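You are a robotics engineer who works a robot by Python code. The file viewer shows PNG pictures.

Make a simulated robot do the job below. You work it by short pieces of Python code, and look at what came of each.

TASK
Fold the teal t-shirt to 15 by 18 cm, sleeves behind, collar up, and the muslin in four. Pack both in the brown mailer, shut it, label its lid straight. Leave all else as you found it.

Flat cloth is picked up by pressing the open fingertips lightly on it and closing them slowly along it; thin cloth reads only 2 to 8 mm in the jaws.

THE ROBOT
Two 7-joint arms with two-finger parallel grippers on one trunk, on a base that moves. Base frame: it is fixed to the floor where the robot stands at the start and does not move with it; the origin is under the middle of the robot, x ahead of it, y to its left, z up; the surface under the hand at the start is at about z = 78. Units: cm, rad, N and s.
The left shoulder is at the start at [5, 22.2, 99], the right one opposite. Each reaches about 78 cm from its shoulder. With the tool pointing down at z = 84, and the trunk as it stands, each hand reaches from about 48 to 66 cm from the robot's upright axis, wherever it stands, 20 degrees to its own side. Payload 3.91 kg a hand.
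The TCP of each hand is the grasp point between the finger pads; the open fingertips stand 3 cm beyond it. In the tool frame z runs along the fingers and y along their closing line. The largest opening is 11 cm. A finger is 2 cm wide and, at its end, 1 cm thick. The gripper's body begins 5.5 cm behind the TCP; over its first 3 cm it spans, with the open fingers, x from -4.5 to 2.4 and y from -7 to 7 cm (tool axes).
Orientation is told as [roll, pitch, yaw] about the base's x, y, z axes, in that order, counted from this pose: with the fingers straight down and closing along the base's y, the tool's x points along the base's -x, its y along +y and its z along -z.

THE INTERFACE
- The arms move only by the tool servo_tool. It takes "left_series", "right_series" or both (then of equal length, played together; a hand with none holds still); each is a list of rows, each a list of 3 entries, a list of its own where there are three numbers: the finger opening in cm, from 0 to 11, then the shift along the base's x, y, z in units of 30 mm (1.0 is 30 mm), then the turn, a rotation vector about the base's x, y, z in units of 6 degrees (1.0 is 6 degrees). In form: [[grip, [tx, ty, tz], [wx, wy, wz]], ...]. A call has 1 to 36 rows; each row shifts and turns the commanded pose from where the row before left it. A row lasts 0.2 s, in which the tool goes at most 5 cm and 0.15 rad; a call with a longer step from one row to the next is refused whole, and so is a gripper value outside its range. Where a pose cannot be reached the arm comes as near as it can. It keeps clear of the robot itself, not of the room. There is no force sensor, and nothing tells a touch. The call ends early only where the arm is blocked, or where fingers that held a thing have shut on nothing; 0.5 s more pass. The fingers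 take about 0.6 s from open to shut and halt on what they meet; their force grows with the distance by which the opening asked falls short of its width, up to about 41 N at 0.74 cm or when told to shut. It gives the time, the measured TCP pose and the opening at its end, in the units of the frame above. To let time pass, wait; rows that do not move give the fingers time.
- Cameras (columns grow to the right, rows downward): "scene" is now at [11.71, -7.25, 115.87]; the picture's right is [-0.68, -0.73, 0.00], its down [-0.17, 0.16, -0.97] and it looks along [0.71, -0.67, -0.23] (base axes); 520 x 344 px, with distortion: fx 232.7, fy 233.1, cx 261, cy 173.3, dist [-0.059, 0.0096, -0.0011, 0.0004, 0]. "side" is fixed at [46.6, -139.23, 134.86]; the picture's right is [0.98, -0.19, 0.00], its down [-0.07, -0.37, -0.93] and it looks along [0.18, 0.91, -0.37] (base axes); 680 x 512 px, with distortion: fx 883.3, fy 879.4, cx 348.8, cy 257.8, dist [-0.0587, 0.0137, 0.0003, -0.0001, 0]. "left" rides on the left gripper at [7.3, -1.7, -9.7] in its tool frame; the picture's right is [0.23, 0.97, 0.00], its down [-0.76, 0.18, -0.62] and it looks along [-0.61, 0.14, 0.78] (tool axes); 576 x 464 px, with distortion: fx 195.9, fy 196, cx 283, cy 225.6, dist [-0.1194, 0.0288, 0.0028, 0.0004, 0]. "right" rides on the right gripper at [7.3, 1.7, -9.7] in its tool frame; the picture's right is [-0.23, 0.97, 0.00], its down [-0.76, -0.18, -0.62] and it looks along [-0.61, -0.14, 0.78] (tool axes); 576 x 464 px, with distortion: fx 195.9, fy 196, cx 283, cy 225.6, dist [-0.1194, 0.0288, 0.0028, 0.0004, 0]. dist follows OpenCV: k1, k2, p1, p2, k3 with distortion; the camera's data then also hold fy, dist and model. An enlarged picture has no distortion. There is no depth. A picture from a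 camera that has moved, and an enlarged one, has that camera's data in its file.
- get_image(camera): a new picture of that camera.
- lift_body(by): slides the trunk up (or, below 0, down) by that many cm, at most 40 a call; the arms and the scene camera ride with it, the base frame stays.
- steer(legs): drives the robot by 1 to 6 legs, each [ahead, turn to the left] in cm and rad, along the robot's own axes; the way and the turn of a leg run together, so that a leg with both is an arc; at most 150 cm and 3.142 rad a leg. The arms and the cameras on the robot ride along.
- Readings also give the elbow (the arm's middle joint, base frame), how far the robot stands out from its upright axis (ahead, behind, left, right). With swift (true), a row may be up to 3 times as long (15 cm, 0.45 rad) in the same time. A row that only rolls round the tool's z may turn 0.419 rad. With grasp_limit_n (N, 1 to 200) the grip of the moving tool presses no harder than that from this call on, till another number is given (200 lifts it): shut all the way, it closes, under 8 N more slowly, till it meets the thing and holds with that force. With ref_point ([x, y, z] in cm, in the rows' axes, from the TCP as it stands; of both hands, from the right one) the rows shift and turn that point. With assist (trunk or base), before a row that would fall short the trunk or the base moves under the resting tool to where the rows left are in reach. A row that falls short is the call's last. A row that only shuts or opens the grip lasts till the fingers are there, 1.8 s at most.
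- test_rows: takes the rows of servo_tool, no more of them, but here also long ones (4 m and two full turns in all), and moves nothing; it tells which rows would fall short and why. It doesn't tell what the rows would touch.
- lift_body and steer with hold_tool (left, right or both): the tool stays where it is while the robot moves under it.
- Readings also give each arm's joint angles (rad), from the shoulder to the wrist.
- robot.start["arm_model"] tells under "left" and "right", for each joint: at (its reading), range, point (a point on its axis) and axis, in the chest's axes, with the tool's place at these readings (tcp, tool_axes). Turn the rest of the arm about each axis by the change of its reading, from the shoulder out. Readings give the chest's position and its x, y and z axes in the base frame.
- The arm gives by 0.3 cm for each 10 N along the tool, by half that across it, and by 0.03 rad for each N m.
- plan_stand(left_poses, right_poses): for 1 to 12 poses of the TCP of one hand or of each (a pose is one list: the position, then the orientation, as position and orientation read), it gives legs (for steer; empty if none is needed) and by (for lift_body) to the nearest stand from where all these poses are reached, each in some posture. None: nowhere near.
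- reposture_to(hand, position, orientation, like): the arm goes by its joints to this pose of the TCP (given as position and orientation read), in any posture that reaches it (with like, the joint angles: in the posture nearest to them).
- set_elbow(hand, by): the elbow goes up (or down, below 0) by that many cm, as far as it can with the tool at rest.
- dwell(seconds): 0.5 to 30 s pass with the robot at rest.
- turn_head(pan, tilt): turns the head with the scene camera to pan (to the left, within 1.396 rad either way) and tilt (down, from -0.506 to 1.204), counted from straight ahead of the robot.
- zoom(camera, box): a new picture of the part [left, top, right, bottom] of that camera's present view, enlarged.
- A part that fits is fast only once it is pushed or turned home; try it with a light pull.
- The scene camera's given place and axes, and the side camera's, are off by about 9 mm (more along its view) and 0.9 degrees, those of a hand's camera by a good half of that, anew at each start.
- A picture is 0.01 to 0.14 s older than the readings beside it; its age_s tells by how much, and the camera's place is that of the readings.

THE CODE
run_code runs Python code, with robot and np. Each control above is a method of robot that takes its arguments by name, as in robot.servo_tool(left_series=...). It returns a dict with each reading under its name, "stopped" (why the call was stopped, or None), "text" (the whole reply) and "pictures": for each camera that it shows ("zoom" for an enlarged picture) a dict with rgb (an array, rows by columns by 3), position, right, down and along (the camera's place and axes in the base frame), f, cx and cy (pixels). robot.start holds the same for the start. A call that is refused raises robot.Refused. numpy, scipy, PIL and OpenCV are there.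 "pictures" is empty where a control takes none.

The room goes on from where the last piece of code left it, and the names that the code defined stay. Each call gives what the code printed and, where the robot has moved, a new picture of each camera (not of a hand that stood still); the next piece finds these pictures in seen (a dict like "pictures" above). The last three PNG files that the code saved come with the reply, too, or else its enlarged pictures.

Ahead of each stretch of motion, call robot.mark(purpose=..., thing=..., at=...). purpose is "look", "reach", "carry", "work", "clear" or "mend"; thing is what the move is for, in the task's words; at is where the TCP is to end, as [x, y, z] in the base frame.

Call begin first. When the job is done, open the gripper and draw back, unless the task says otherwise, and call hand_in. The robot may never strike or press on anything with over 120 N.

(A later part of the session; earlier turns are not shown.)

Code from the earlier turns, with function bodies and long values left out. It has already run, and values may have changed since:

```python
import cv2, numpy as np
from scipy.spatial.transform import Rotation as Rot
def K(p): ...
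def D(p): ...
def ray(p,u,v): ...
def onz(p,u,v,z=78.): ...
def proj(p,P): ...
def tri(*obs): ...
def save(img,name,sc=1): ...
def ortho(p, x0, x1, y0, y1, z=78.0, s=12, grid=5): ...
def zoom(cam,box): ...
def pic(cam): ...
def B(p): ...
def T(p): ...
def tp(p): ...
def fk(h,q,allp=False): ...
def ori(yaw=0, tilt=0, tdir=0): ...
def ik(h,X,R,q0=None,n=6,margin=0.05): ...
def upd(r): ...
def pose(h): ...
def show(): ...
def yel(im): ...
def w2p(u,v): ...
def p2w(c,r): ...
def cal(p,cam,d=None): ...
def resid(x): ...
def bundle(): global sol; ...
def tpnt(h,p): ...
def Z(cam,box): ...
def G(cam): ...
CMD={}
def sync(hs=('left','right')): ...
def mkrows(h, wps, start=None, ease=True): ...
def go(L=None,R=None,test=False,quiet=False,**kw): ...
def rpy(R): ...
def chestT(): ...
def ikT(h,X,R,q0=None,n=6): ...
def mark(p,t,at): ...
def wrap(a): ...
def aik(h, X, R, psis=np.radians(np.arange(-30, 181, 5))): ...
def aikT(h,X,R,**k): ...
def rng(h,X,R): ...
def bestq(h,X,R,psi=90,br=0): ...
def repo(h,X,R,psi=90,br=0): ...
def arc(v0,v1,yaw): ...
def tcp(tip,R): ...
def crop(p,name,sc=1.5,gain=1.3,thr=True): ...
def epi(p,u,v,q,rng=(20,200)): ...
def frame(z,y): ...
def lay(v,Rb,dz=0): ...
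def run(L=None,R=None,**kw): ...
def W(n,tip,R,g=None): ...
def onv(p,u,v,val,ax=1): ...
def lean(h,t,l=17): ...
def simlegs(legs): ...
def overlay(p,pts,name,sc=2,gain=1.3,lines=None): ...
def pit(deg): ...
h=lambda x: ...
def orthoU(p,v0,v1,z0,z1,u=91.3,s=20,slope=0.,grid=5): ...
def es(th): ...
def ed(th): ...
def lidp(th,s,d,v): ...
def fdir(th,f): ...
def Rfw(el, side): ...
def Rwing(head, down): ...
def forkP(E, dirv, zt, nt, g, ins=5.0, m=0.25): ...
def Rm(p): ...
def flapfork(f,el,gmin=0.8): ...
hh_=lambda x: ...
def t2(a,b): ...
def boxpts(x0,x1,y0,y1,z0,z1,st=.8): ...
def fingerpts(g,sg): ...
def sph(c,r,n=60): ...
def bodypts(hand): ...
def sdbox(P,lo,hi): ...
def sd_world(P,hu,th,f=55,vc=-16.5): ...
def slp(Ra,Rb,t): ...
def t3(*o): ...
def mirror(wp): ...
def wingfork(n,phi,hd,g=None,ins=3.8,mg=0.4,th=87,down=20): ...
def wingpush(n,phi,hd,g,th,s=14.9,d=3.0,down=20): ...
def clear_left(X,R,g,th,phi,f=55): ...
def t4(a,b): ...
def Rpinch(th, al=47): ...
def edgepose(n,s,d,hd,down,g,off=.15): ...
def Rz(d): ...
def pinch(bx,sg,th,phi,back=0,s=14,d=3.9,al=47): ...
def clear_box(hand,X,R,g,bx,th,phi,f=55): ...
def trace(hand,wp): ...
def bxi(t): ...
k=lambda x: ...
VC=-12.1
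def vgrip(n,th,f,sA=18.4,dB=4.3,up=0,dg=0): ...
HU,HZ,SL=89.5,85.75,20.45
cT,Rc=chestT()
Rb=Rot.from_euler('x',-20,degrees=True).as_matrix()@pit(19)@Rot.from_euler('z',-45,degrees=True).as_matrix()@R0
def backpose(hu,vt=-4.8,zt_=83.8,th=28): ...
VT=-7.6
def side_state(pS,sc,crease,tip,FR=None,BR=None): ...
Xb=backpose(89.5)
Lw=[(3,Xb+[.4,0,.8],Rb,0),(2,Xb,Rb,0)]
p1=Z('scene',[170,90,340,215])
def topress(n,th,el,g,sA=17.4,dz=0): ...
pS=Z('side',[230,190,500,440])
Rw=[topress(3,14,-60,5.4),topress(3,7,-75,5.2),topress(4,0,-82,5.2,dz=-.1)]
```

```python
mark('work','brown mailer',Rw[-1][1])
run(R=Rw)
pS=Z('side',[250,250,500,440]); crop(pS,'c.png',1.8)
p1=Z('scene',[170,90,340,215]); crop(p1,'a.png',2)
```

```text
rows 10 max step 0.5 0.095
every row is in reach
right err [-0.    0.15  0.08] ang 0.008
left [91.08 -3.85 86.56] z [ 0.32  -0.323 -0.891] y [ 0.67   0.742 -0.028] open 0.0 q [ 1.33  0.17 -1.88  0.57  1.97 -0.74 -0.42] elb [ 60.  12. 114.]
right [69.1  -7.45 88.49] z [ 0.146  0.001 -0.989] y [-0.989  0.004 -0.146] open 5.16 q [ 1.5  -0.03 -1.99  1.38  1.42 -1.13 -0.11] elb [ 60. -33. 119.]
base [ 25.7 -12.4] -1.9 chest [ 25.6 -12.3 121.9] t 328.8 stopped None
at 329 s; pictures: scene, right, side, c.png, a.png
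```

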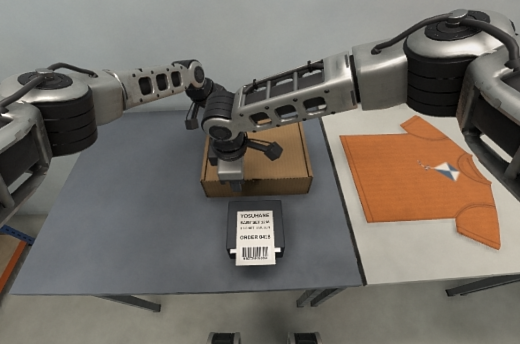

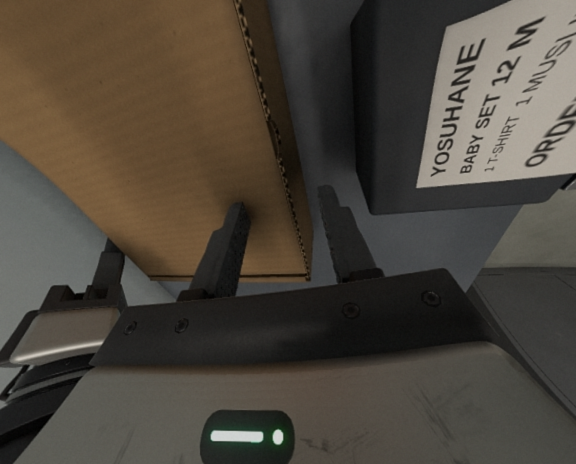

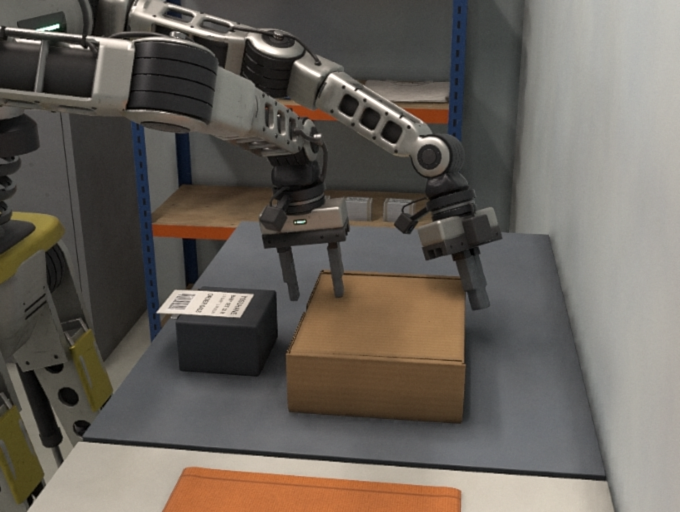

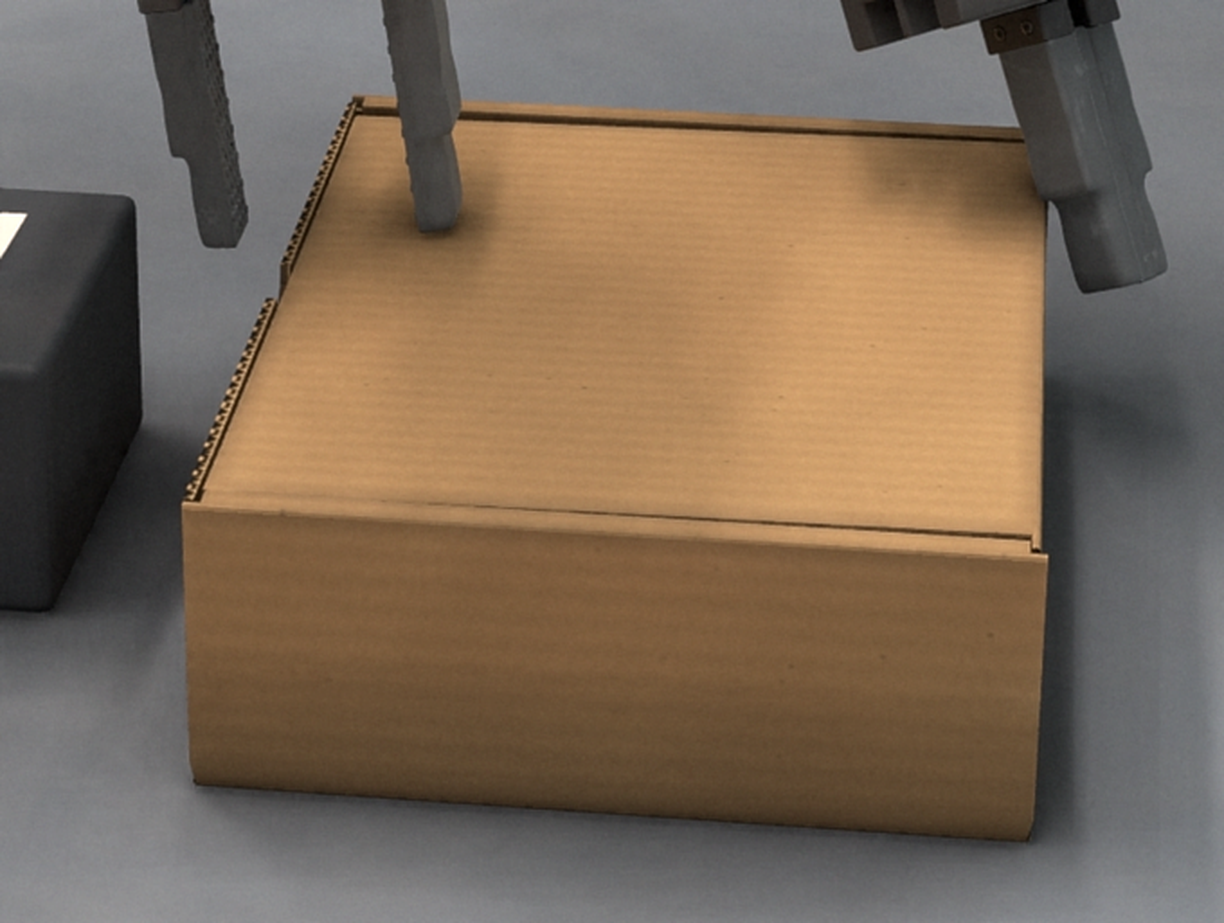

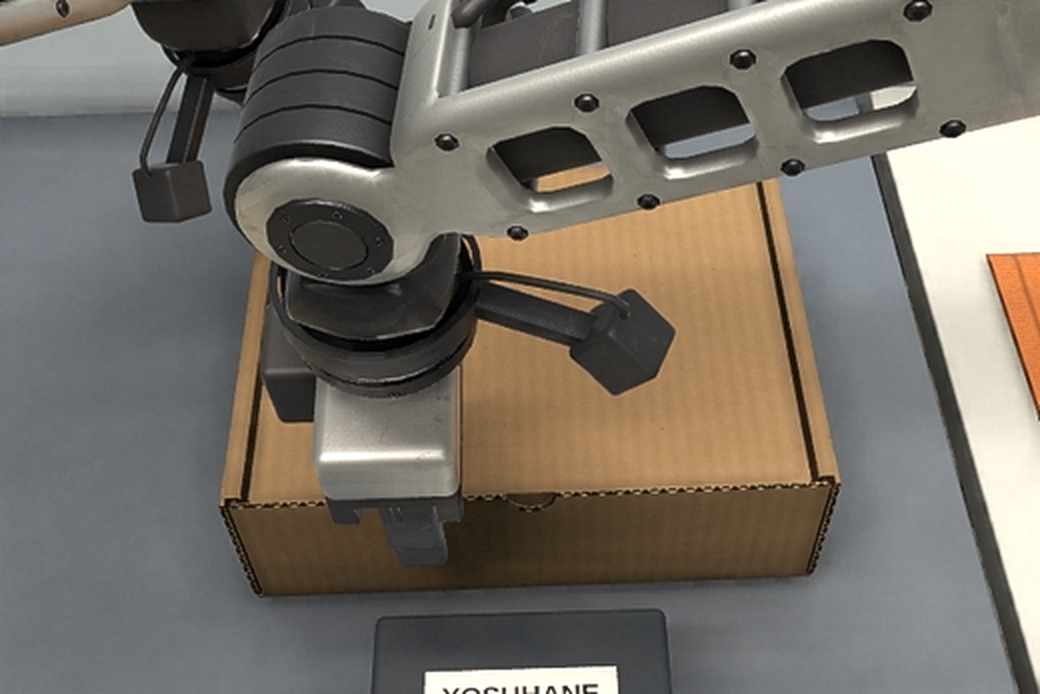

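```python
pa=Z('scene',[215,190,300,275]); crop(pa,'a.png',2.4,1.0)
pb=Z('side',[145,275,290,385]); crop(pb,'b.png',2,1.0)
pc_=Z('right',[330,0,576,260]); crop(pc_,'c.png',1.6,1.3)
```

```text
at 329 s; pictures: a.png, b.png, c.png
```

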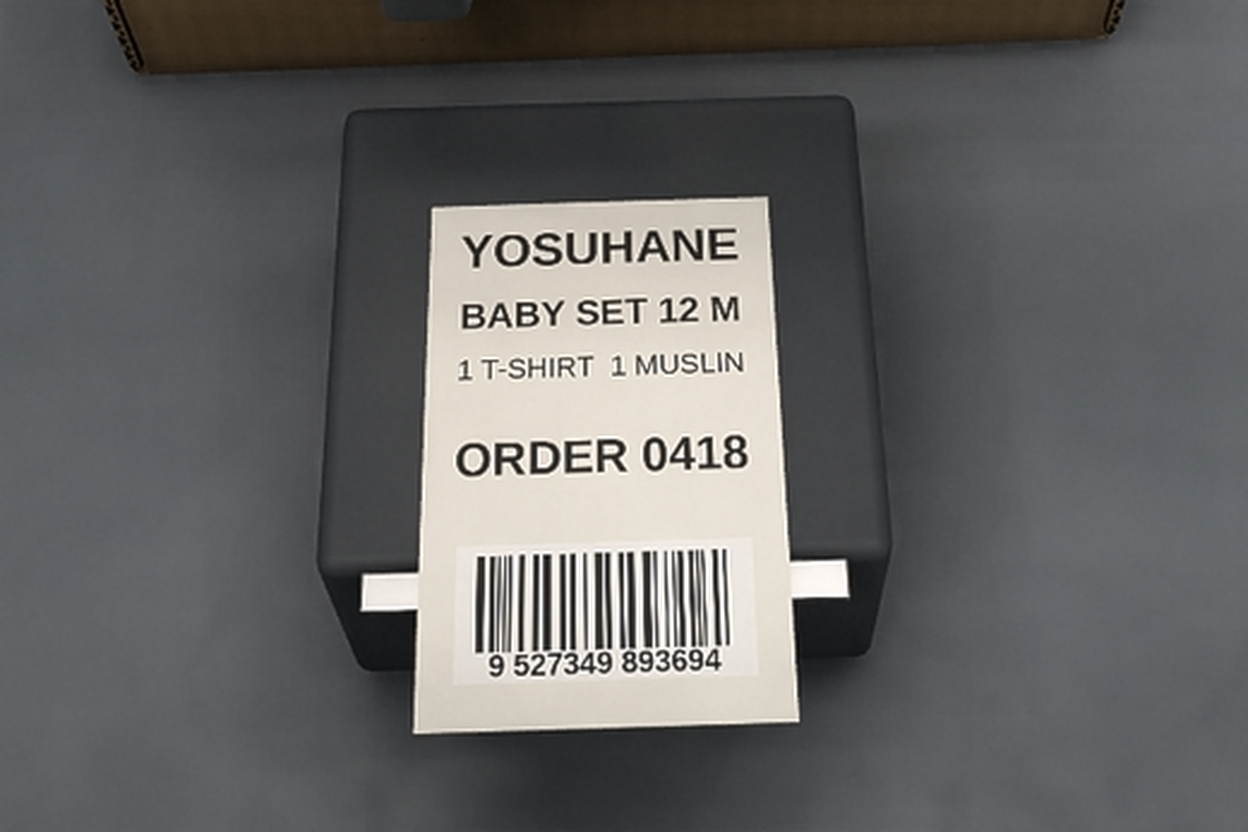

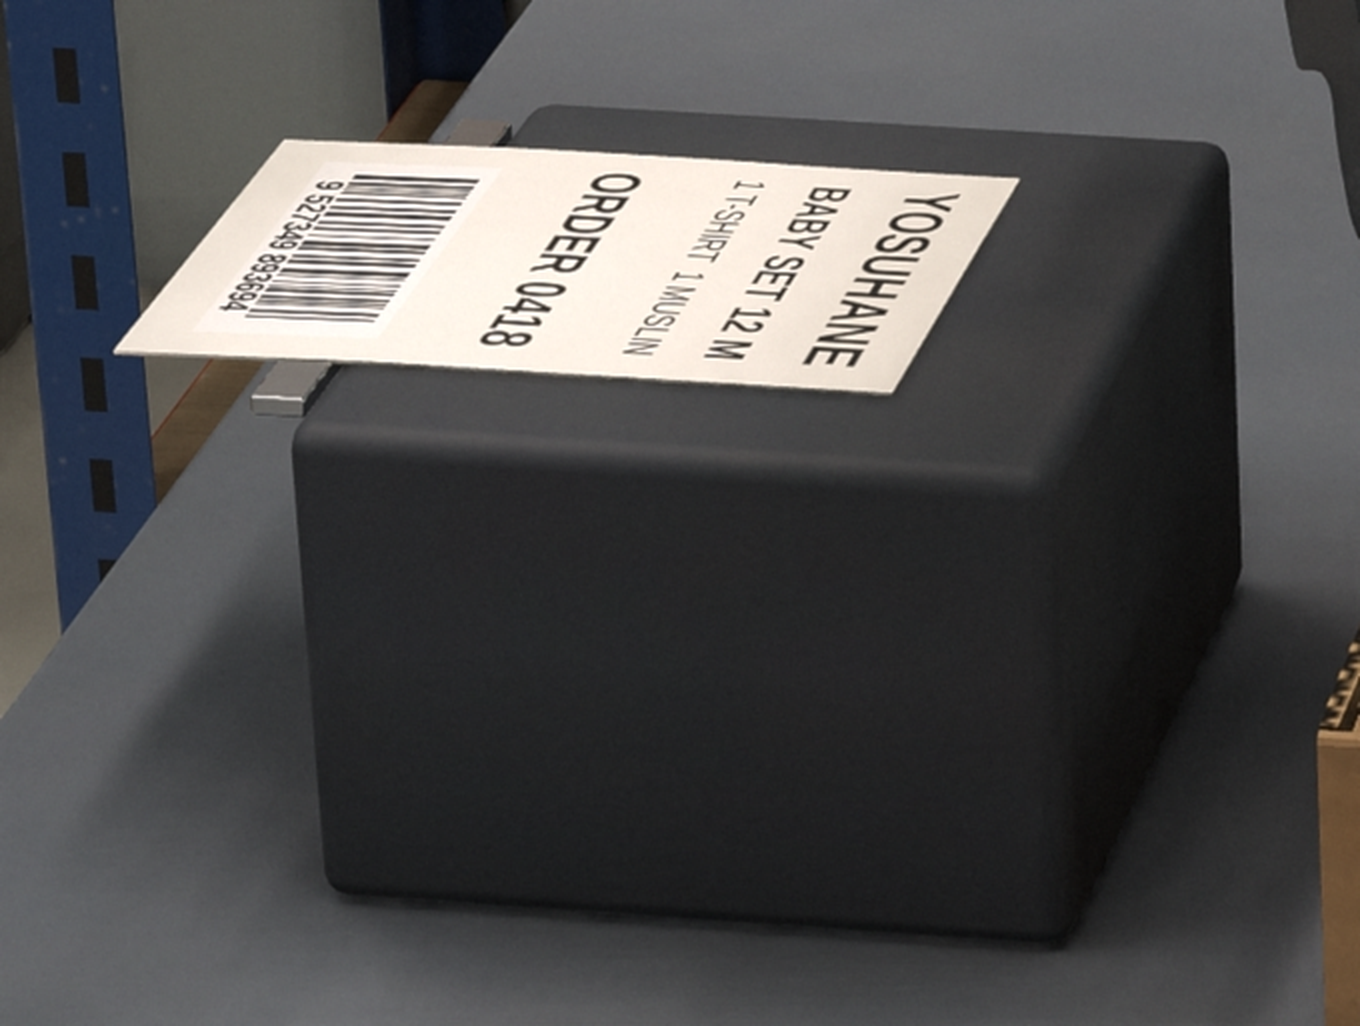

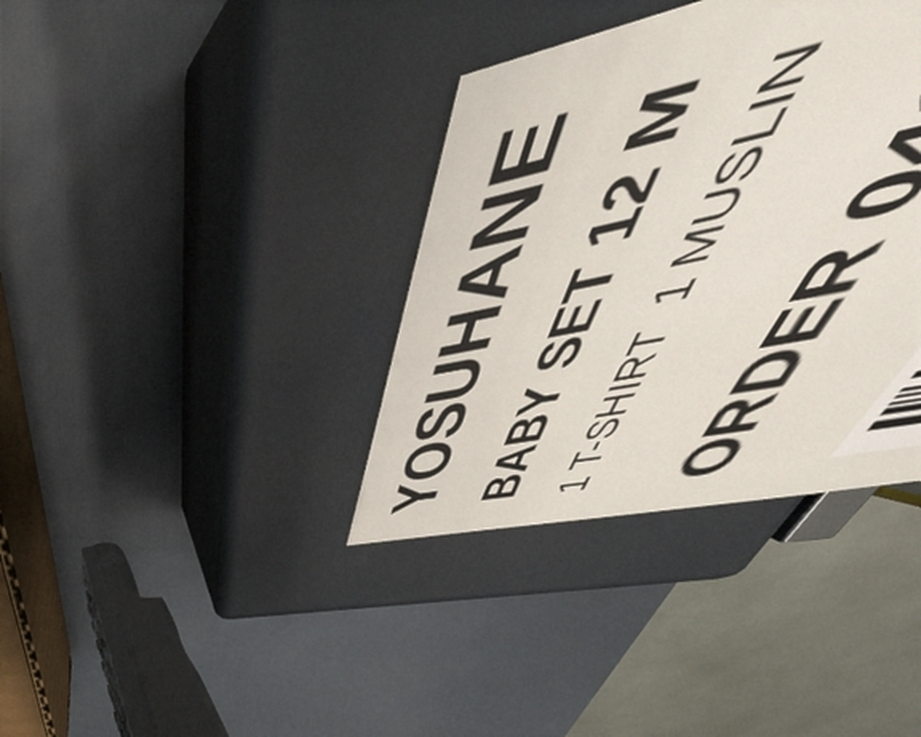

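```python
def kk(x,s): return (x+.5)/s-.5
def tl(a,b,c=None):
    o=[(pa,kk(a[0],2.4),kk(a[1],2.4)),(pb,kk(b[0],2),kk(b[1],2))]
    if c: o.append((pc_,kk(c[0],1.6),kk(c[1],1.6)))
    return tri(*o)
print('far L',tl((432,208),(1019,179)),tl((432,208),(1019,179),(347,545)))
print('far R',tl((768,196),(893,393)),tl((768,196),(893,393),(461,75)))
print('near L',tl((414,733),(286,140)),'near R',tl((799,721),(114,352)))
print('bar R front',tl((849,597),(252,395)),'bar R back',tl((847,560),(303,398)),'bar L front',tl((361,611),(461,121)))
print('far L hand+scene',tri((pa,kk(432,2.4),kk(208,2.4)),(pc_,kk(347,1.6),kk(545,1.6))),tri((pb,kk(1019,2),kk(179,2)),(pc_,kk(347,1.6),kk(545,1.6))))
print('far R',tri((pb,kk(893,2),kk(393,2)),(pc_,kk(461,1.6),kk(75,1.6))))
print('box',[onz(p1,hh_(x),hh_(y),85.9).round(2) for x,y in[(839,478),(221,501)]])
```

```text
far L (array([60.43, -7.86, 85.39]), [0.01, 0.01]) (array([60.54, -7.77, 85.29]), [0.11, 0.14, 0.2])
far R (array([ 60.44, -15.51,  85.45]), [0.0, 0.0]) (array([ 60.54, -15.43,  85.32]), [0.1, 0.16, 0.2])
near L (array([49.04, -7.83, 85.39]), [0.02, 0.02]) near R (array([ 48.99, -15.45,  85.4 ]), [0.0, 0.0])
bar R front (array([ 51.41, -16.63,  85.4 ]), [0.02, 0.02]) bar R back (array([ 52.16, -16.65,  85.41]), [0.02, 0.02]) bar L front (array([51.44, -6.67, 85.35]), [0.0, 0.0])
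far L hand+scene (array([60.63, -7.73, 85.13]), [0.13, 0.13]) (array([60.54, -7.64, 85.24]), [0.16, 0.16])
far R (array([ 60.56, -15.36,  85.31]), [0.17, 0.17])
box [array([ 68.87, -25.7 ,  85.9 ]), array([68.62,  1.17, 85.9 ])]
at 329 s; pictures: none, as the robot has not moved
```

```python
def Rside(hd,down,cs):  # heading of fingers, tilt down; closing axis near vertical; camera to the right (cs=-1) or left (+1) of the heading
    a=np.radians(hd); d=np.radians(down); z=np.array([np.cos(a)*np.cos(d),np.sin(a)*np.cos(d),-np.sin(d)]); x=cs*np.array([-np.sin(a),np.cos(a),0]); return np.c_[x,np.cross(z,x),z]
for hd in(90,75,60):
  for cs in(-1,1):
    print('hd',hd,'cs',cs)
    for nm,tip,dn in(('pre',[49.8,-18,85.35],0),('pick',[49.8,-13.6,85.35],0),('place',[74.3,-14,88.7],27),('place10',[74.3,-17,87.2],10)):
        R=Rside(hd,dn,cs); X=tcp(tip,R); rs=[r for r in aikT('right',X,R) if r[3]>.04]
        print('  ',nm,rng('right',X,R),[(int(round(r[0])),r[1],r[2].round(2).tolist()) for r in rs if abs(r[0]-90)<1])
```

```text
hd 90 cs -1
   pre [(-20, 125, 24), (-20, 125, 30)] [(90, 1, [0.5, 0.94, -1.57, 1.69, -0.04, 0.84, -1.05])]
   pick [(-25, 130, 27), (-25, 130, 32)] [(90, 1, [0.5, 0.84, -1.57, 1.7, -0.04, 0.72, -1.04])]
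   place [(15, 140, 13), (-30, 140, 35)] [(90, 1, [1.09, 0.56, -1.57, 1.23, -0.62, 0.79, -0.07])]
   place10 [(-30, 140, 19), (-30, 140, 35)] [(90, 1, [0.96, 0.5, -1.57, 0.92, -0.18, 1.08, -0.53])]
hd 90 cs 1
   pre [(-20, 125, 24), (-20, 125, 30)] [(90, 1, [0.5, 0.94, -1.57, 1.69, -0.04, 0.84, 2.1])]
   pick [(-25, 130, 27), (-25, 130, 32)] [(90, 1, [0.5, 0.84, -1.57, 1.7, -0.04, 0.72, 2.1])]
   place [(-30, 140, 30), (15, 140, 18)] [(90, 0, [1.09, 0.56, -1.57, 1.23, 2.52, -0.79, -0.07])]
   place10 [(-30, 140, 28), (-30, 140, 26)] [(90, 1, [0.96, 0.5, -1.57, 0.92, -0.18, 1.08, 2.61])]
hd 75 cs -1
   pre [(-30, 125, 28), (-30, 125, 32)] [(90, 0, [0.37, 0.99, -1.57, 1.8, -2.8, -0.7, 1.69]), (90, 1, [0.37, 0.99, -1.57, 1.8, 0.34, 0.7, -1.45])]
   pick [(-25, 130, 28), (-25, 130, 32)] [(90, 0, [0.37, 0.88, -1.57, 1.81, -2.75, -0.59, 1.62]), (90, 1, [0.37, 0.88, -1.57, 1.81, 0.4, 0.59, -1.53])]
   place [(-20, 135, 27), (-25, 135, 33)] [(90, 0, [1.04, 0.67, -1.57, 1.49, 2.36, -0.42, -2.95]), (90, 1, [1.04, 0.67, -1.57, 1.49, -0.78, 0.42, 0.19])]
   place10 [(60, 135, 11), (-30, 135, 34)] [(90, 1, [0.9, 0.66, -1.57, 1.26, 0.01, 0.68, -0.66])]
hd 75 cs 1
   pre [(-30, 125, 28), (-30, 125, 32)] [(90, 0, [0.37, 0.99, -1.57, 1.8, -2.8, -0.7, -1.45]), (90, 1, [0.37, 0.99, -1.57, 1.8, 0.34, 0.7, 1.69])]
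   pick [(-25, 130, 28), (-25, 130, 32)] [(90, 0, [0.37, 0.88, -1.57, 1.81, -2.75, -0.59, -1.53]), (90, 1, [0.37, 0.88, -1.57, 1.81, 0.4, 0.59, 1.62])]
   place [(-25, 135, 30), (-20, 135, 30)] [(90, 0, [1.04, 0.67, -1.57, 1.49, 2.36, -0.42, 0.19]), (90, 1, [1.04, 0.67, -1.57, 1.49, -0.78, 0.42, -2.95])]
   place10 [(-30, 135, 29), (60, 135, 16)] [(90, 1, [0.9, 0.66, -1.57, 1.26, 0.01, 0.68, 2.48])]
hd 60 cs -1
   pre [(-25, 125, 27), (-25, 125, 31)] [(90, 0, [0.24, 0.98, -1.57, 1.88, -2.35, -0.7, 1.18]), (90, 1, [0.24, 0.98, -1.57, 1.88, 0.79, 0.7, -1.96])]
   pick [(-20, 130, 27), (-20, 130, 31)] [(90, 0, [0.24, 0.86, -1.57, 1.88, -2.24, -0.63, 1.04]), (90, 1, [0.24, 0.86, -1.57, 1.88, 0.9, 0.63, -2.1])]
   place [(-20, 135, 32), (-20, 135, 31)] [(90, 0, [0.98, 0.71, -1.57, 1.69, 1.15, -0.15, -1.67]), (90, 1, [0.98, 0.71, -1.57, 1.69, -1.99, 0.15, 1.47])]
   place10 [(60, 135, 14), (-30, 135, 34)] [(90, 0, [0.83, 0.74, -1.57, 1.5, -2.59, -0.37, 1.97]), (90, 1, [0.83, 0.74, -1.57, 1.5, 0.55, 0.37, -1.17])]
hd 60 cs 1
   pre [(-25, 125, 27), (-25, 125, 31)] [(90, 0, [0.24, 0.98, -1.57, 1.88, -2.35, -0.7, -1.96]), (90, 1, [0.24, 0.98, -1.57, 1.88, 0.79, 0.7, 1.18])]
   pick [(-20, 130, 27), (-20, 130, 31)] [(90, 0, [0.24, 0.86, -1.57, 1.88, -2.24, -0.63, -2.1]), (90, 1, [0.24, 0.86, -1.57, 1.88, 0.9, 0.63, 1.04])]
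   place [(-20, 135, 32), (-20, 135, 31)] [(90, 0, [0.98, 0.71, -1.57, 1.69, 1.15, -0.15, 1.47]), (90, 1, [0.98, 0.71, -1.57, 1.69, -1.99, 0.15, -1.67])]
   place10 [(-30, 135, 32), (60, 135, 16)] [(90, 0, [0.83, 0.74, -1.57, 1.5, -2.59, -0.37, -1.17]), (90, 1, [0.83, 0.74, -1.57, 1.5, 0.55, 0.37, 1.97])]
at 329 s; pictures: none, as the robot has not moved
```

```python
for cs in(-1,1):
    for nm,tip,dn in(('pre',[49.8,-5,85.35],0),('pick',[49.8,-9.7,85.35],0),('lift',[52,-9.7,91],10),('place',[74.3,-10.1,88.7],27)):
        R=Rside(-90,dn,cs); X=tcp(tip,R); rs=[r for r in aikT('left',X,R) if r[3]>.04]
        print(cs,nm); 
        for r in rs:
            if round(r[0]) in(30,60,90,120): print('    ',int(round(r[0])),r[1],r[2].round(2),(cT+Rc@r[4]).round(0))
for cs in(-1,1):
    Rk=Rside(-90,0,cs); Rmid=Rside(-50,25,cs)
    print(cs,np.degrees(np.linalg.norm(Rot.from_matrix(Rk@Rb.T).as_rotvec())),np.degrees(np.linalg.norm(Rot.from_matrix(Rmid@Rb.T).as_rotvec())))
```

```text
-1 pre
     30 0 [-0.36  0.51 -0.22  1.7   2.08 -1.29 -0.36] [24. 24. 97.]
     30 1 [-0.36  0.51 -0.22  1.7  -1.06  1.29  2.78] [24. 24. 97.]
     60 0 [-0.14  0.86 -0.72  1.7   2.55 -0.99 -0.65] [ 31.  31. 101.]
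     60 1 [-0.14  0.86 -0.72  1.7  -0.59  0.99  2.49] [ 31.  31. 101.]
     90 1 [ 0.46  1.02 -1.57  1.7   0.04  0.88  2.01] [ 40.  34. 107.]
     120 0 [ 1.06  0.86 -2.42  1.7  -2.49 -1.02 -1.59] [ 49.  31. 111.]
     120 1 [ 1.06  0.86 -2.42  1.7   0.65  1.02  1.55] [ 49.  31. 111.]
-1 pick
     30 0 [-0.33  0.44 -0.31  1.73  1.99 -1.2  -0.32] [25. 22. 96.]
     30 1 [-0.33  0.44 -0.31  1.73 -1.15  1.2   2.82] [25. 22. 96.]
     60 0 [-0.08  0.77 -0.8   1.73  2.48 -0.88 -0.6 ] [ 31.  29. 100.]
     60 1 [-0.08  0.77 -0.8   1.73 -0.66  0.88  2.54] [ 31.  29. 100.]
     90 1 [ 0.47  0.92 -1.57  1.73  0.04  0.75  2.01] [ 41.  32. 105.]
     120 0 [ 1.02  0.77 -2.34  1.73 -2.42 -0.91 -1.64] [ 50.  29. 109.]
     120 1 [ 1.02  0.77 -2.34  1.73  0.72  0.91  1.5 ] [ 50.  29. 109.]
-1 lift
     30 0 [-0.31  0.48 -0.23  2.03  1.74 -1.15  0.1 ] [25. 23. 96.]
     60 0 [-0.06  0.88 -0.68  2.03  2.13 -0.73 -0.09] [ 32.  32. 102.]
     90 1 [ 0.65  1.08 -1.57  2.03 -0.18  0.46  2.38] [ 42.  35. 109.]
     120 0 [ 1.37  0.88 -2.46  2.03 -2.32 -0.62 -1.61] [ 51.  31. 116.]
     120 1 [ 1.37  0.88 -2.46  2.03  0.83  0.62  1.53] [ 51.  31. 116.]
-1 place
     30 0 [ 0.5   0.32 -0.42  1.31  1.52 -1.33  0.24] [47. 18. 98.]
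     30 1 [ 0.5   0.32 -0.42  1.31 -1.62  1.33 -2.9 ] [47. 18. 98.]
     60 0 [ 0.71  0.57 -0.94  1.31  1.96 -1.01  0.18] [ 50.  24. 103.]
     90 0 [ 1.08  0.66 -1.57  1.31  2.54 -0.76 -0.08] [ 53.  26. 110.]
     120 1 [ 1.44  0.57 -2.2   1.31  0.18  0.69  2.58] [ 57.  24. 117.]
1 pre
     30 0 [-0.36  0.51 -0.22  1.7   2.08 -1.29  2.78] [24. 24. 97.]
     30 1 [-0.36  0.51 -0.22  1.7  -1.06  1.29 -0.36] [24. 24. 97.]
     60 0 [-0.14  0.86 -0.72  1.7   2.55 -0.99  2.49] [ 31.  31. 101.]
     60 1 [-0.14  0.86 -0.72  1.7  -0.59  0.99 -0.65] [ 31.  31. 101.]
     90 1 [ 0.46  1.02 -1.57  1.7   0.04  0.88 -1.13] [ 40.  34. 107.]
     120 0 [ 1.06  0.86 -2.42  1.7  -2.49 -1.02  1.55] [ 49.  31. 111.]
     120 1 [ 1.06  0.86 -2.42  1.7   0.65  1.02 -1.59] [ 49.  31. 111.]
1 pick
     30 0 [-0.33  0.44 -0.31  1.73  1.99 -1.2   2.82] [25. 22. 96.]
     30 1 [-0.33  0.44 -0.31  1.73 -1.15  1.2  -0.32] [25. 22. 96.]
     60 0 [-0.08  0.77 -0.8   1.73  2.48 -0.88  2.54] [ 31.  29. 100.]
     60 1 [-0.08  0.77 -0.8   1.73 -0.66  0.88 -0.6 ] [ 31.  29. 100.]
     90 1 [ 0.47  0.92 -1.57  1.73  0.04  0.75 -1.13] [ 41.  32. 105.]
     120 0 [ 1.02  0.77 -2.34  1.73 -2.42 -0.91  1.5 ] [ 50.  29. 109.]
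     120 1 [ 1.02  0.77 -2.34  1.73  0.72  0.91 -1.64] [ 50.  29. 109.]
1 lift
     30 1 [-0.31  0.48 -0.23  2.03 -1.4   1.15  0.1 ] [25. 23. 96.]
     60 1 [-0.06  0.88 -0.68  2.03 -1.02  0.73 -0.09] [ 32.  32. 102.]
     90 1 [ 0.65  1.08 -1.57  2.03 -0.18  0.46 -0.76] [ 42.  35. 109.]
     120 0 [ 1.37  0.88 -2.46  2.03 -2.32 -0.62  1.53] [ 51.  31. 116.]
     120 1 [ 1.37  0.88 -2.46  2.03  0.83  0.62 -1.61] [ 51.  31. 116.]
1 place
     30 0 [ 0.5   0.32 -0.42  1.31  1.52 -1.33 -2.9 ] [47. 18. 98.]
     30 1 [ 0.5   0.32 -0.42  1.31 -1.62  1.33  0.24] [47. 18. 98.]
     60 1 [ 0.71  0.57 -0.94  1.31 -1.18  1.01  0.18] [ 50.  24. 103.]
     90 1 [ 1.08  0.66 -1.57  1.31 -0.6   0.76 -0.08] [ 53.  26. 110.]
     120 1 [ 1.44  0.57 -2.2   1.31  0.18  0.69 -0.56] [ 57.  24. 117.]
-1 89.49906356836087 89.786469674568
1 133.263648727663 102.35977430409997
at 329 s; pictures: none, as the robot has not moved
```

```python
Rk=Rside(-90,0,-1); LZ=85.35
X0_=CMD['left'][0]
Lw=[(3,X0_+[0,1.5,5],Rb,0.5),(6,[74,7,95],slp(Rb,Rk,.45),2.6),(6,[54,2.5,90.5],slp(Rb,Rk,.9),2.6),W(4,[49.8,-5.2,LZ+.1],Rk,2.6)]
Xr,Rr_=CMD['right']; Rpr=Rot.from_euler('x',15,degrees=True).as_matrix()@Rfw(-82,-1); print(Rpr[:,2])
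Rw=[(3,Xr+[0,-.5,4],Rr_,5.2),(6,[76,-22,97],Rpr,6.0)]
for X,R,g in trace('left',Lw): print(X.round(1),round(g,1),*[c[3:] for c in clear_box('left',X,R,g,(HU,VC,HZ,0),0,90,90)])
mark('reach','label',Lw[-1][1])
go(Lw,Rw,test=True)
```

```text
[ 0.1391731   0.25630024 -0.9565255 ]
[91.1 -3.5 88.5] 0.2 [ 0.9 25.8  7.3] [ 6.2 19.1 13.5]
[91.1 -3.  90.2] 0.3 [ 1.8 26.3  9.1] [ 8.  20.1 15.3]
[91.1 -2.3 91.5] 0.5 [ 2.9 26.7 10.3] [ 9.4 21.  16.5]
[90.3 -1.1 92.4] 0.8 [ 3.7 26.3 11.1] [10.4 21.7 17. ]
[88.1  0.7 93.2] 1.2 [ 4.1 24.7 11.8] [11.5 21.9 16.9]
[84.9  2.9 93.9] 1.6 [ 5.  22.2 12.4] [12.9 21.8 16.7]
[81.2  4.9 94.5] 1.9 [ 6.2 19.6 12.8] [14.3 21.6 16.3]
[77.4  6.4 94.9] 2.2 [ 7.1 17.4 13.1] [15.4 21.7 15.7]
[74.  7. 95.] 2.6 [ 7.4 15.6 13.2] [15.7 21.9 15. ]
[70.6  6.8 94.8] 2.6 [ 6.9 13.9 13. ] [15.1 21.4 13.9]
[66.8  6.2 94.3] 2.6 [ 6.3 12.1 12.6] [14.  20.2 12.5]
[62.8  5.4 93.5] 2.6 [ 6.7 10.4 12. ] [12.4 18.9 10.9]
[59.2  4.5 92.5] 2.6 [ 9.   9.  11.2] [11.8 17.4  9.3]
[56.1  3.5 91.5] 2.6 [11.6  7.4 10.5] [12.5 15.8  7.6]
[54.   2.5 90.5] 2.6 [13.5  6.   9.7] [12.8 14.3  6.1]
[52.5  1.5 89.4] 2.6 [14.9  4.7  8.7] [13.2 13.1  4.9]
[51.2  0.4 88.2] 2.6 [16.2  3.3  7.5] [13.8 11.8  3.5]
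[50.2 -0.9 86.9] 2.6 [17.2  2.   6.2] [14.3 10.4  2. ]
[49.8 -2.2 85.4] 2.6 [17.7  0.6  4.7] [14.5  9.1  0.4]
rows 19 max step 4.26 0.117
every row is in reach
at 329 s; pictures: scene, side
```

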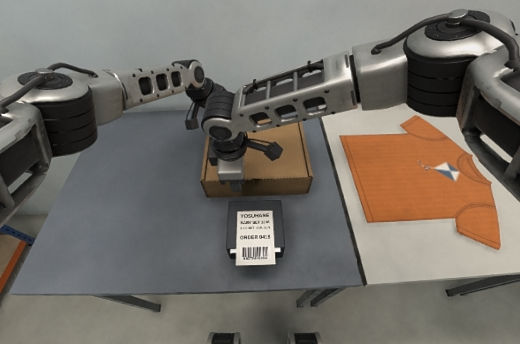

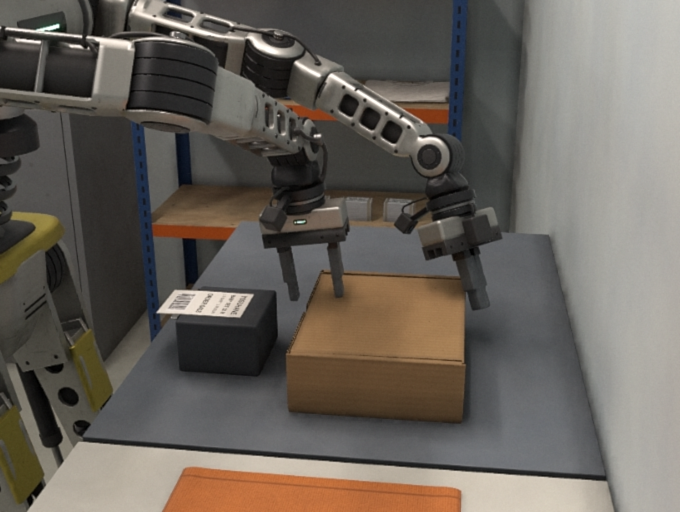

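```python
Lw[-1]=W(4,[49.8,-5.4,LZ+.55],Rk,2.6)
go(Lw,Rw)
pS=Z('side',[130,230,500,440]); crop(pS,'c.png',1.8,1.1)
pa=Z('scene',[150,170,310,285]); crop(pa,'a.png',2,1.0)
```

```text
left err [-0.03 -0.07  0.01] ang 0.008
right err [0.05 0.11 0.03] ang 0.003
left [49.77 -2.47 85.91] z [-0.004 -1.     0.007] y [ 0.002 -0.007 -1.   ] open 2.6 q [ 0.04  0.95 -1.    1.72  2.77 -0.91 -0.81] elb [ 34.  33. 104.]
right [ 76.05 -21.89  97.03] z [ 0.141  0.254 -0.957] y [-0.99   0.038 -0.136] open 6.04 q [ 1.59  0.53 -1.83  1.55  1.62 -1.03 -0.58] elb [ 56. -49. 122.]
base [ 25.7 -12.4] -1.9 chest [ 25.6 -12.3 122.1] t 333.1 stopped None
at 333 s; pictures: scene, right, left, side, c.png, a.png
```

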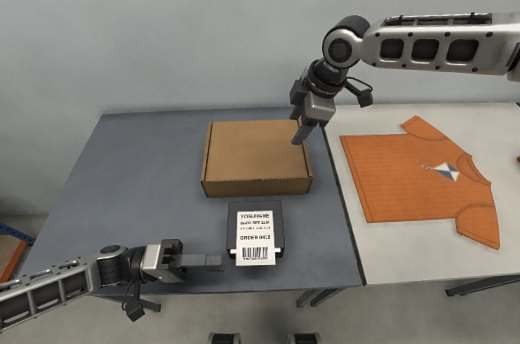

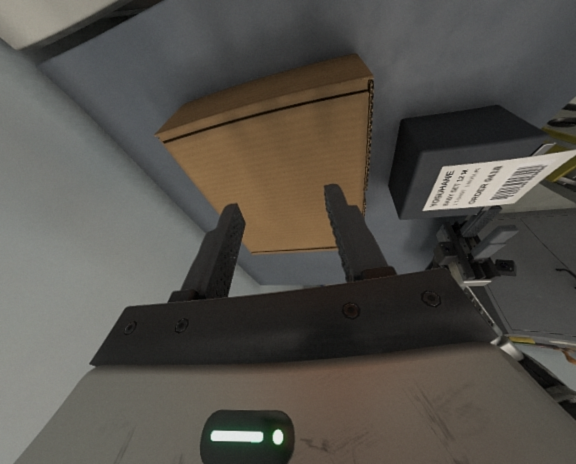

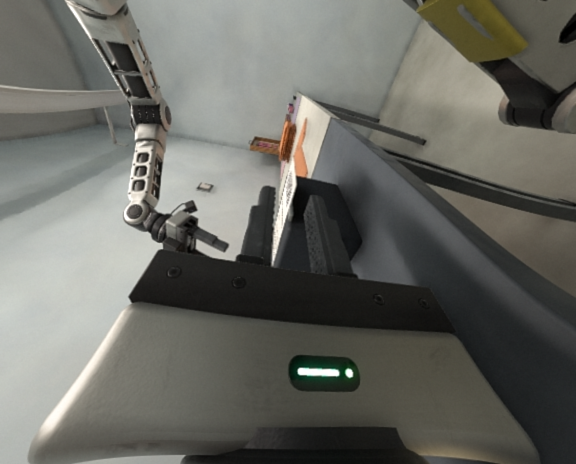

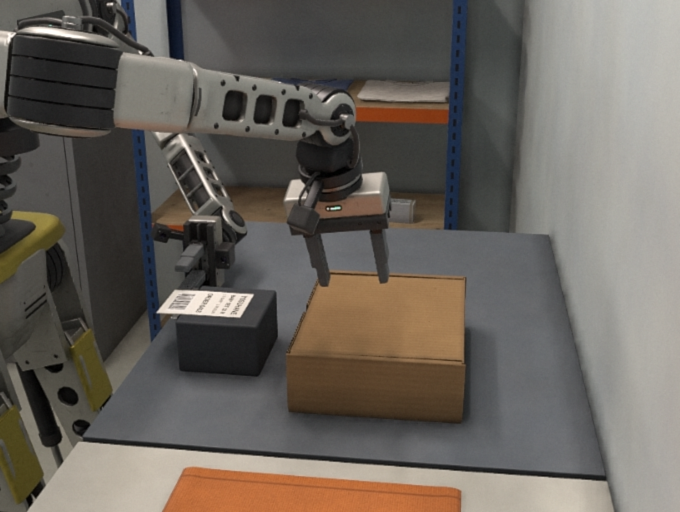

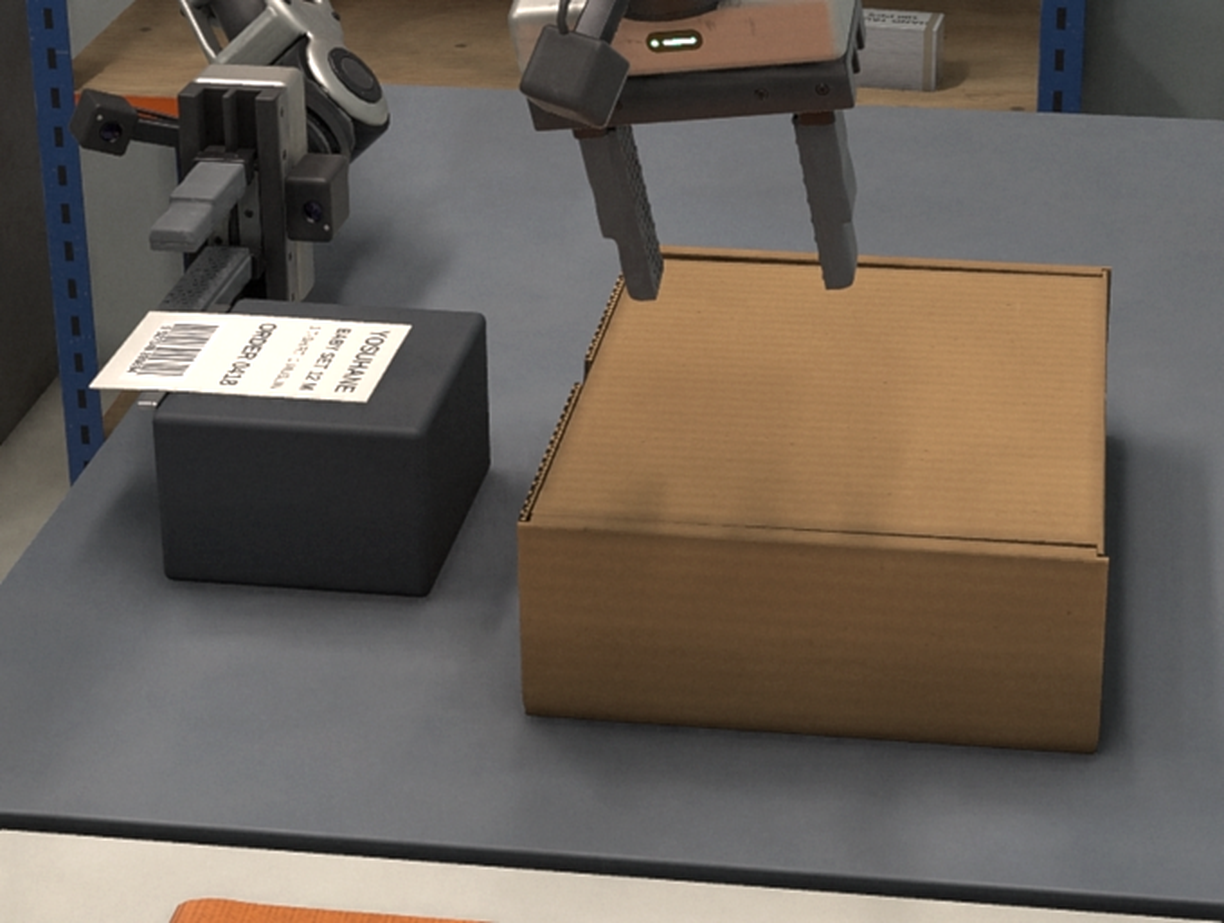

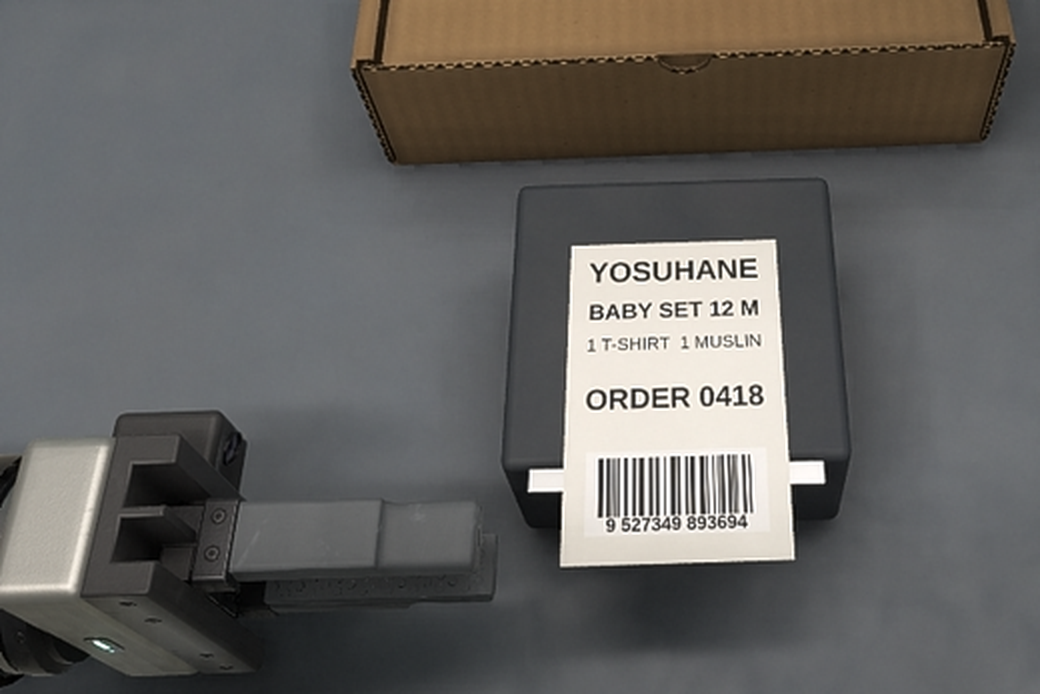

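```python
pl=Z('left',[230,140,350,270]); 
X,R=pose('left'); tp_=X+3*R[:,2]
cor=[[49.0,-7.82,85.38],[49.0,-15.45,85.38],[51.42,-6.67,85.38]]
fin=[tp_+a*R[:,0]+b*R[:,1] for a in(-1,1) for b in(-1.3,1.3)]
overlay(pl,cor+fin,'b.png',2,1.0); overlay(pa,cor+fin,'a.png',2,1.2); print(pl['position'])
```

```text
[42.10062891  7.55813787 88.04724096]
at 333 s; pictures: b.png, a.png
```

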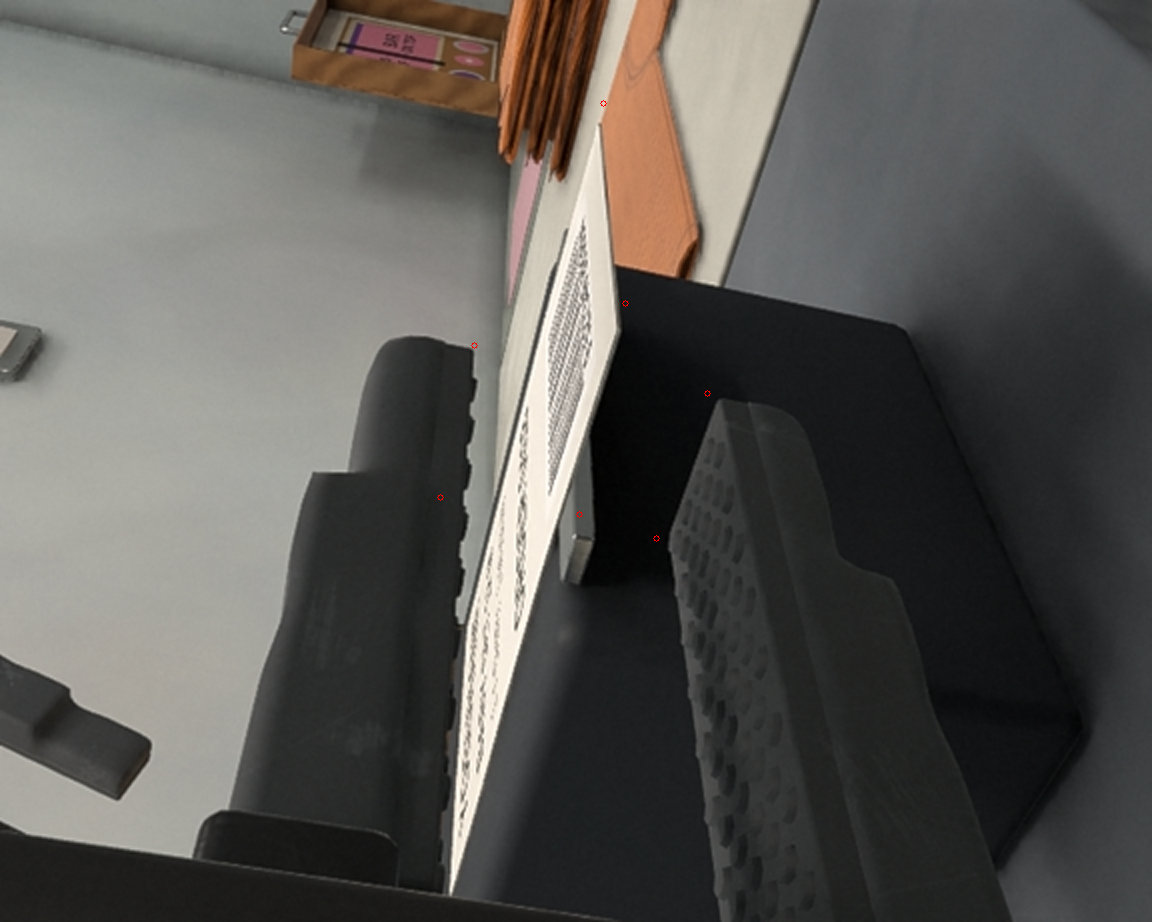

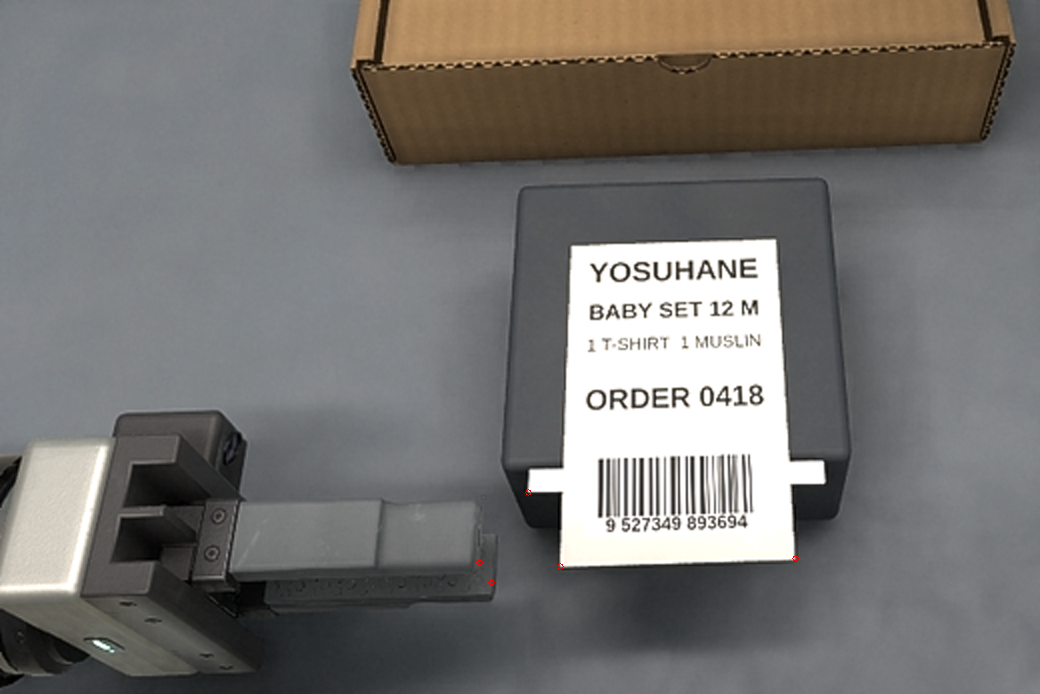

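```python
tipL=np.array([50.05,-9.9,85.47])
mark('reach','label',tcp(tipL,Rk))
Lw=[W(2,[50.05,-7,85.5],Rk,2.6),W(3,tipL,Rk,2.4),W(4,tipL+[0,-.05,0],Rk,0),W(1,tipL+[0,-.1,0],Rk,0)]
if run(L=Lw):
    mark('carry','label',tcp(tipL+[-1.2,-.1,1.8],Rk))
    run(L=[W(5,tipL+[-1.2,-.1,1.8],Rk,0)])
pS=Z('side',[130,250,300,390]); crop(pS,'c.png',1.6,1.1)
pa=Z('scene',[190,185,310,285]); crop(pa,'a.png',2,1.0)
```

```text
rows 10 max step 1.2 0.0
every row is in reach
left err [-0.07  0.02  0.02] ang 0.009
left [49.98 -6.98 85.49] z [-0.004 -1.     0.007] y [ 0.004 -0.007 -1.   ] open 0.0 q [-0.04  0.78 -0.86  1.72  2.53 -0.86 -0.64] elb [ 32.  30. 100.]
right [ 76.04 -21.89  97.  ] z [ 0.141  0.254 -0.957] y [-0.99   0.038 -0.136] open 6.04 q [ 1.6   0.53 -1.83  1.55  1.62 -1.03 -0.58] elb [ 56. -49. 122.]
base [ 25.7 -12.4] -1.9 chest [ 25.6 -12.3 122. ] t 335.8 stopped None
rows 5 max step 0.43 0.0
every row is in reach
left err [-0.09 -0.03 -0.02] ang 0.006
left [48.76 -7.03 87.25] z [-0.002 -1.     0.005] y [-0.    -0.005 -1.   ] open 0.0 q [-0.08  0.83 -0.85  1.82  2.52 -0.81 -0.62] elb [ 32.  31. 101.]
right [ 76.04 -21.89  97.  ] z [ 0.141  0.254 -0.957] y [-0.99   0.038 -0.136] open 6.04 q [ 1.6   0.53 -1.83  1.55  1.62 -1.03 -0.58] elb [ 56. -49. 122.]
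base [ 25.7 -12.4] -1.9 chest [ 25.6 -12.3 122. ] t 337.2 stopped None
at 337 s; pictures: scene, left, side, c.png, a.png
```

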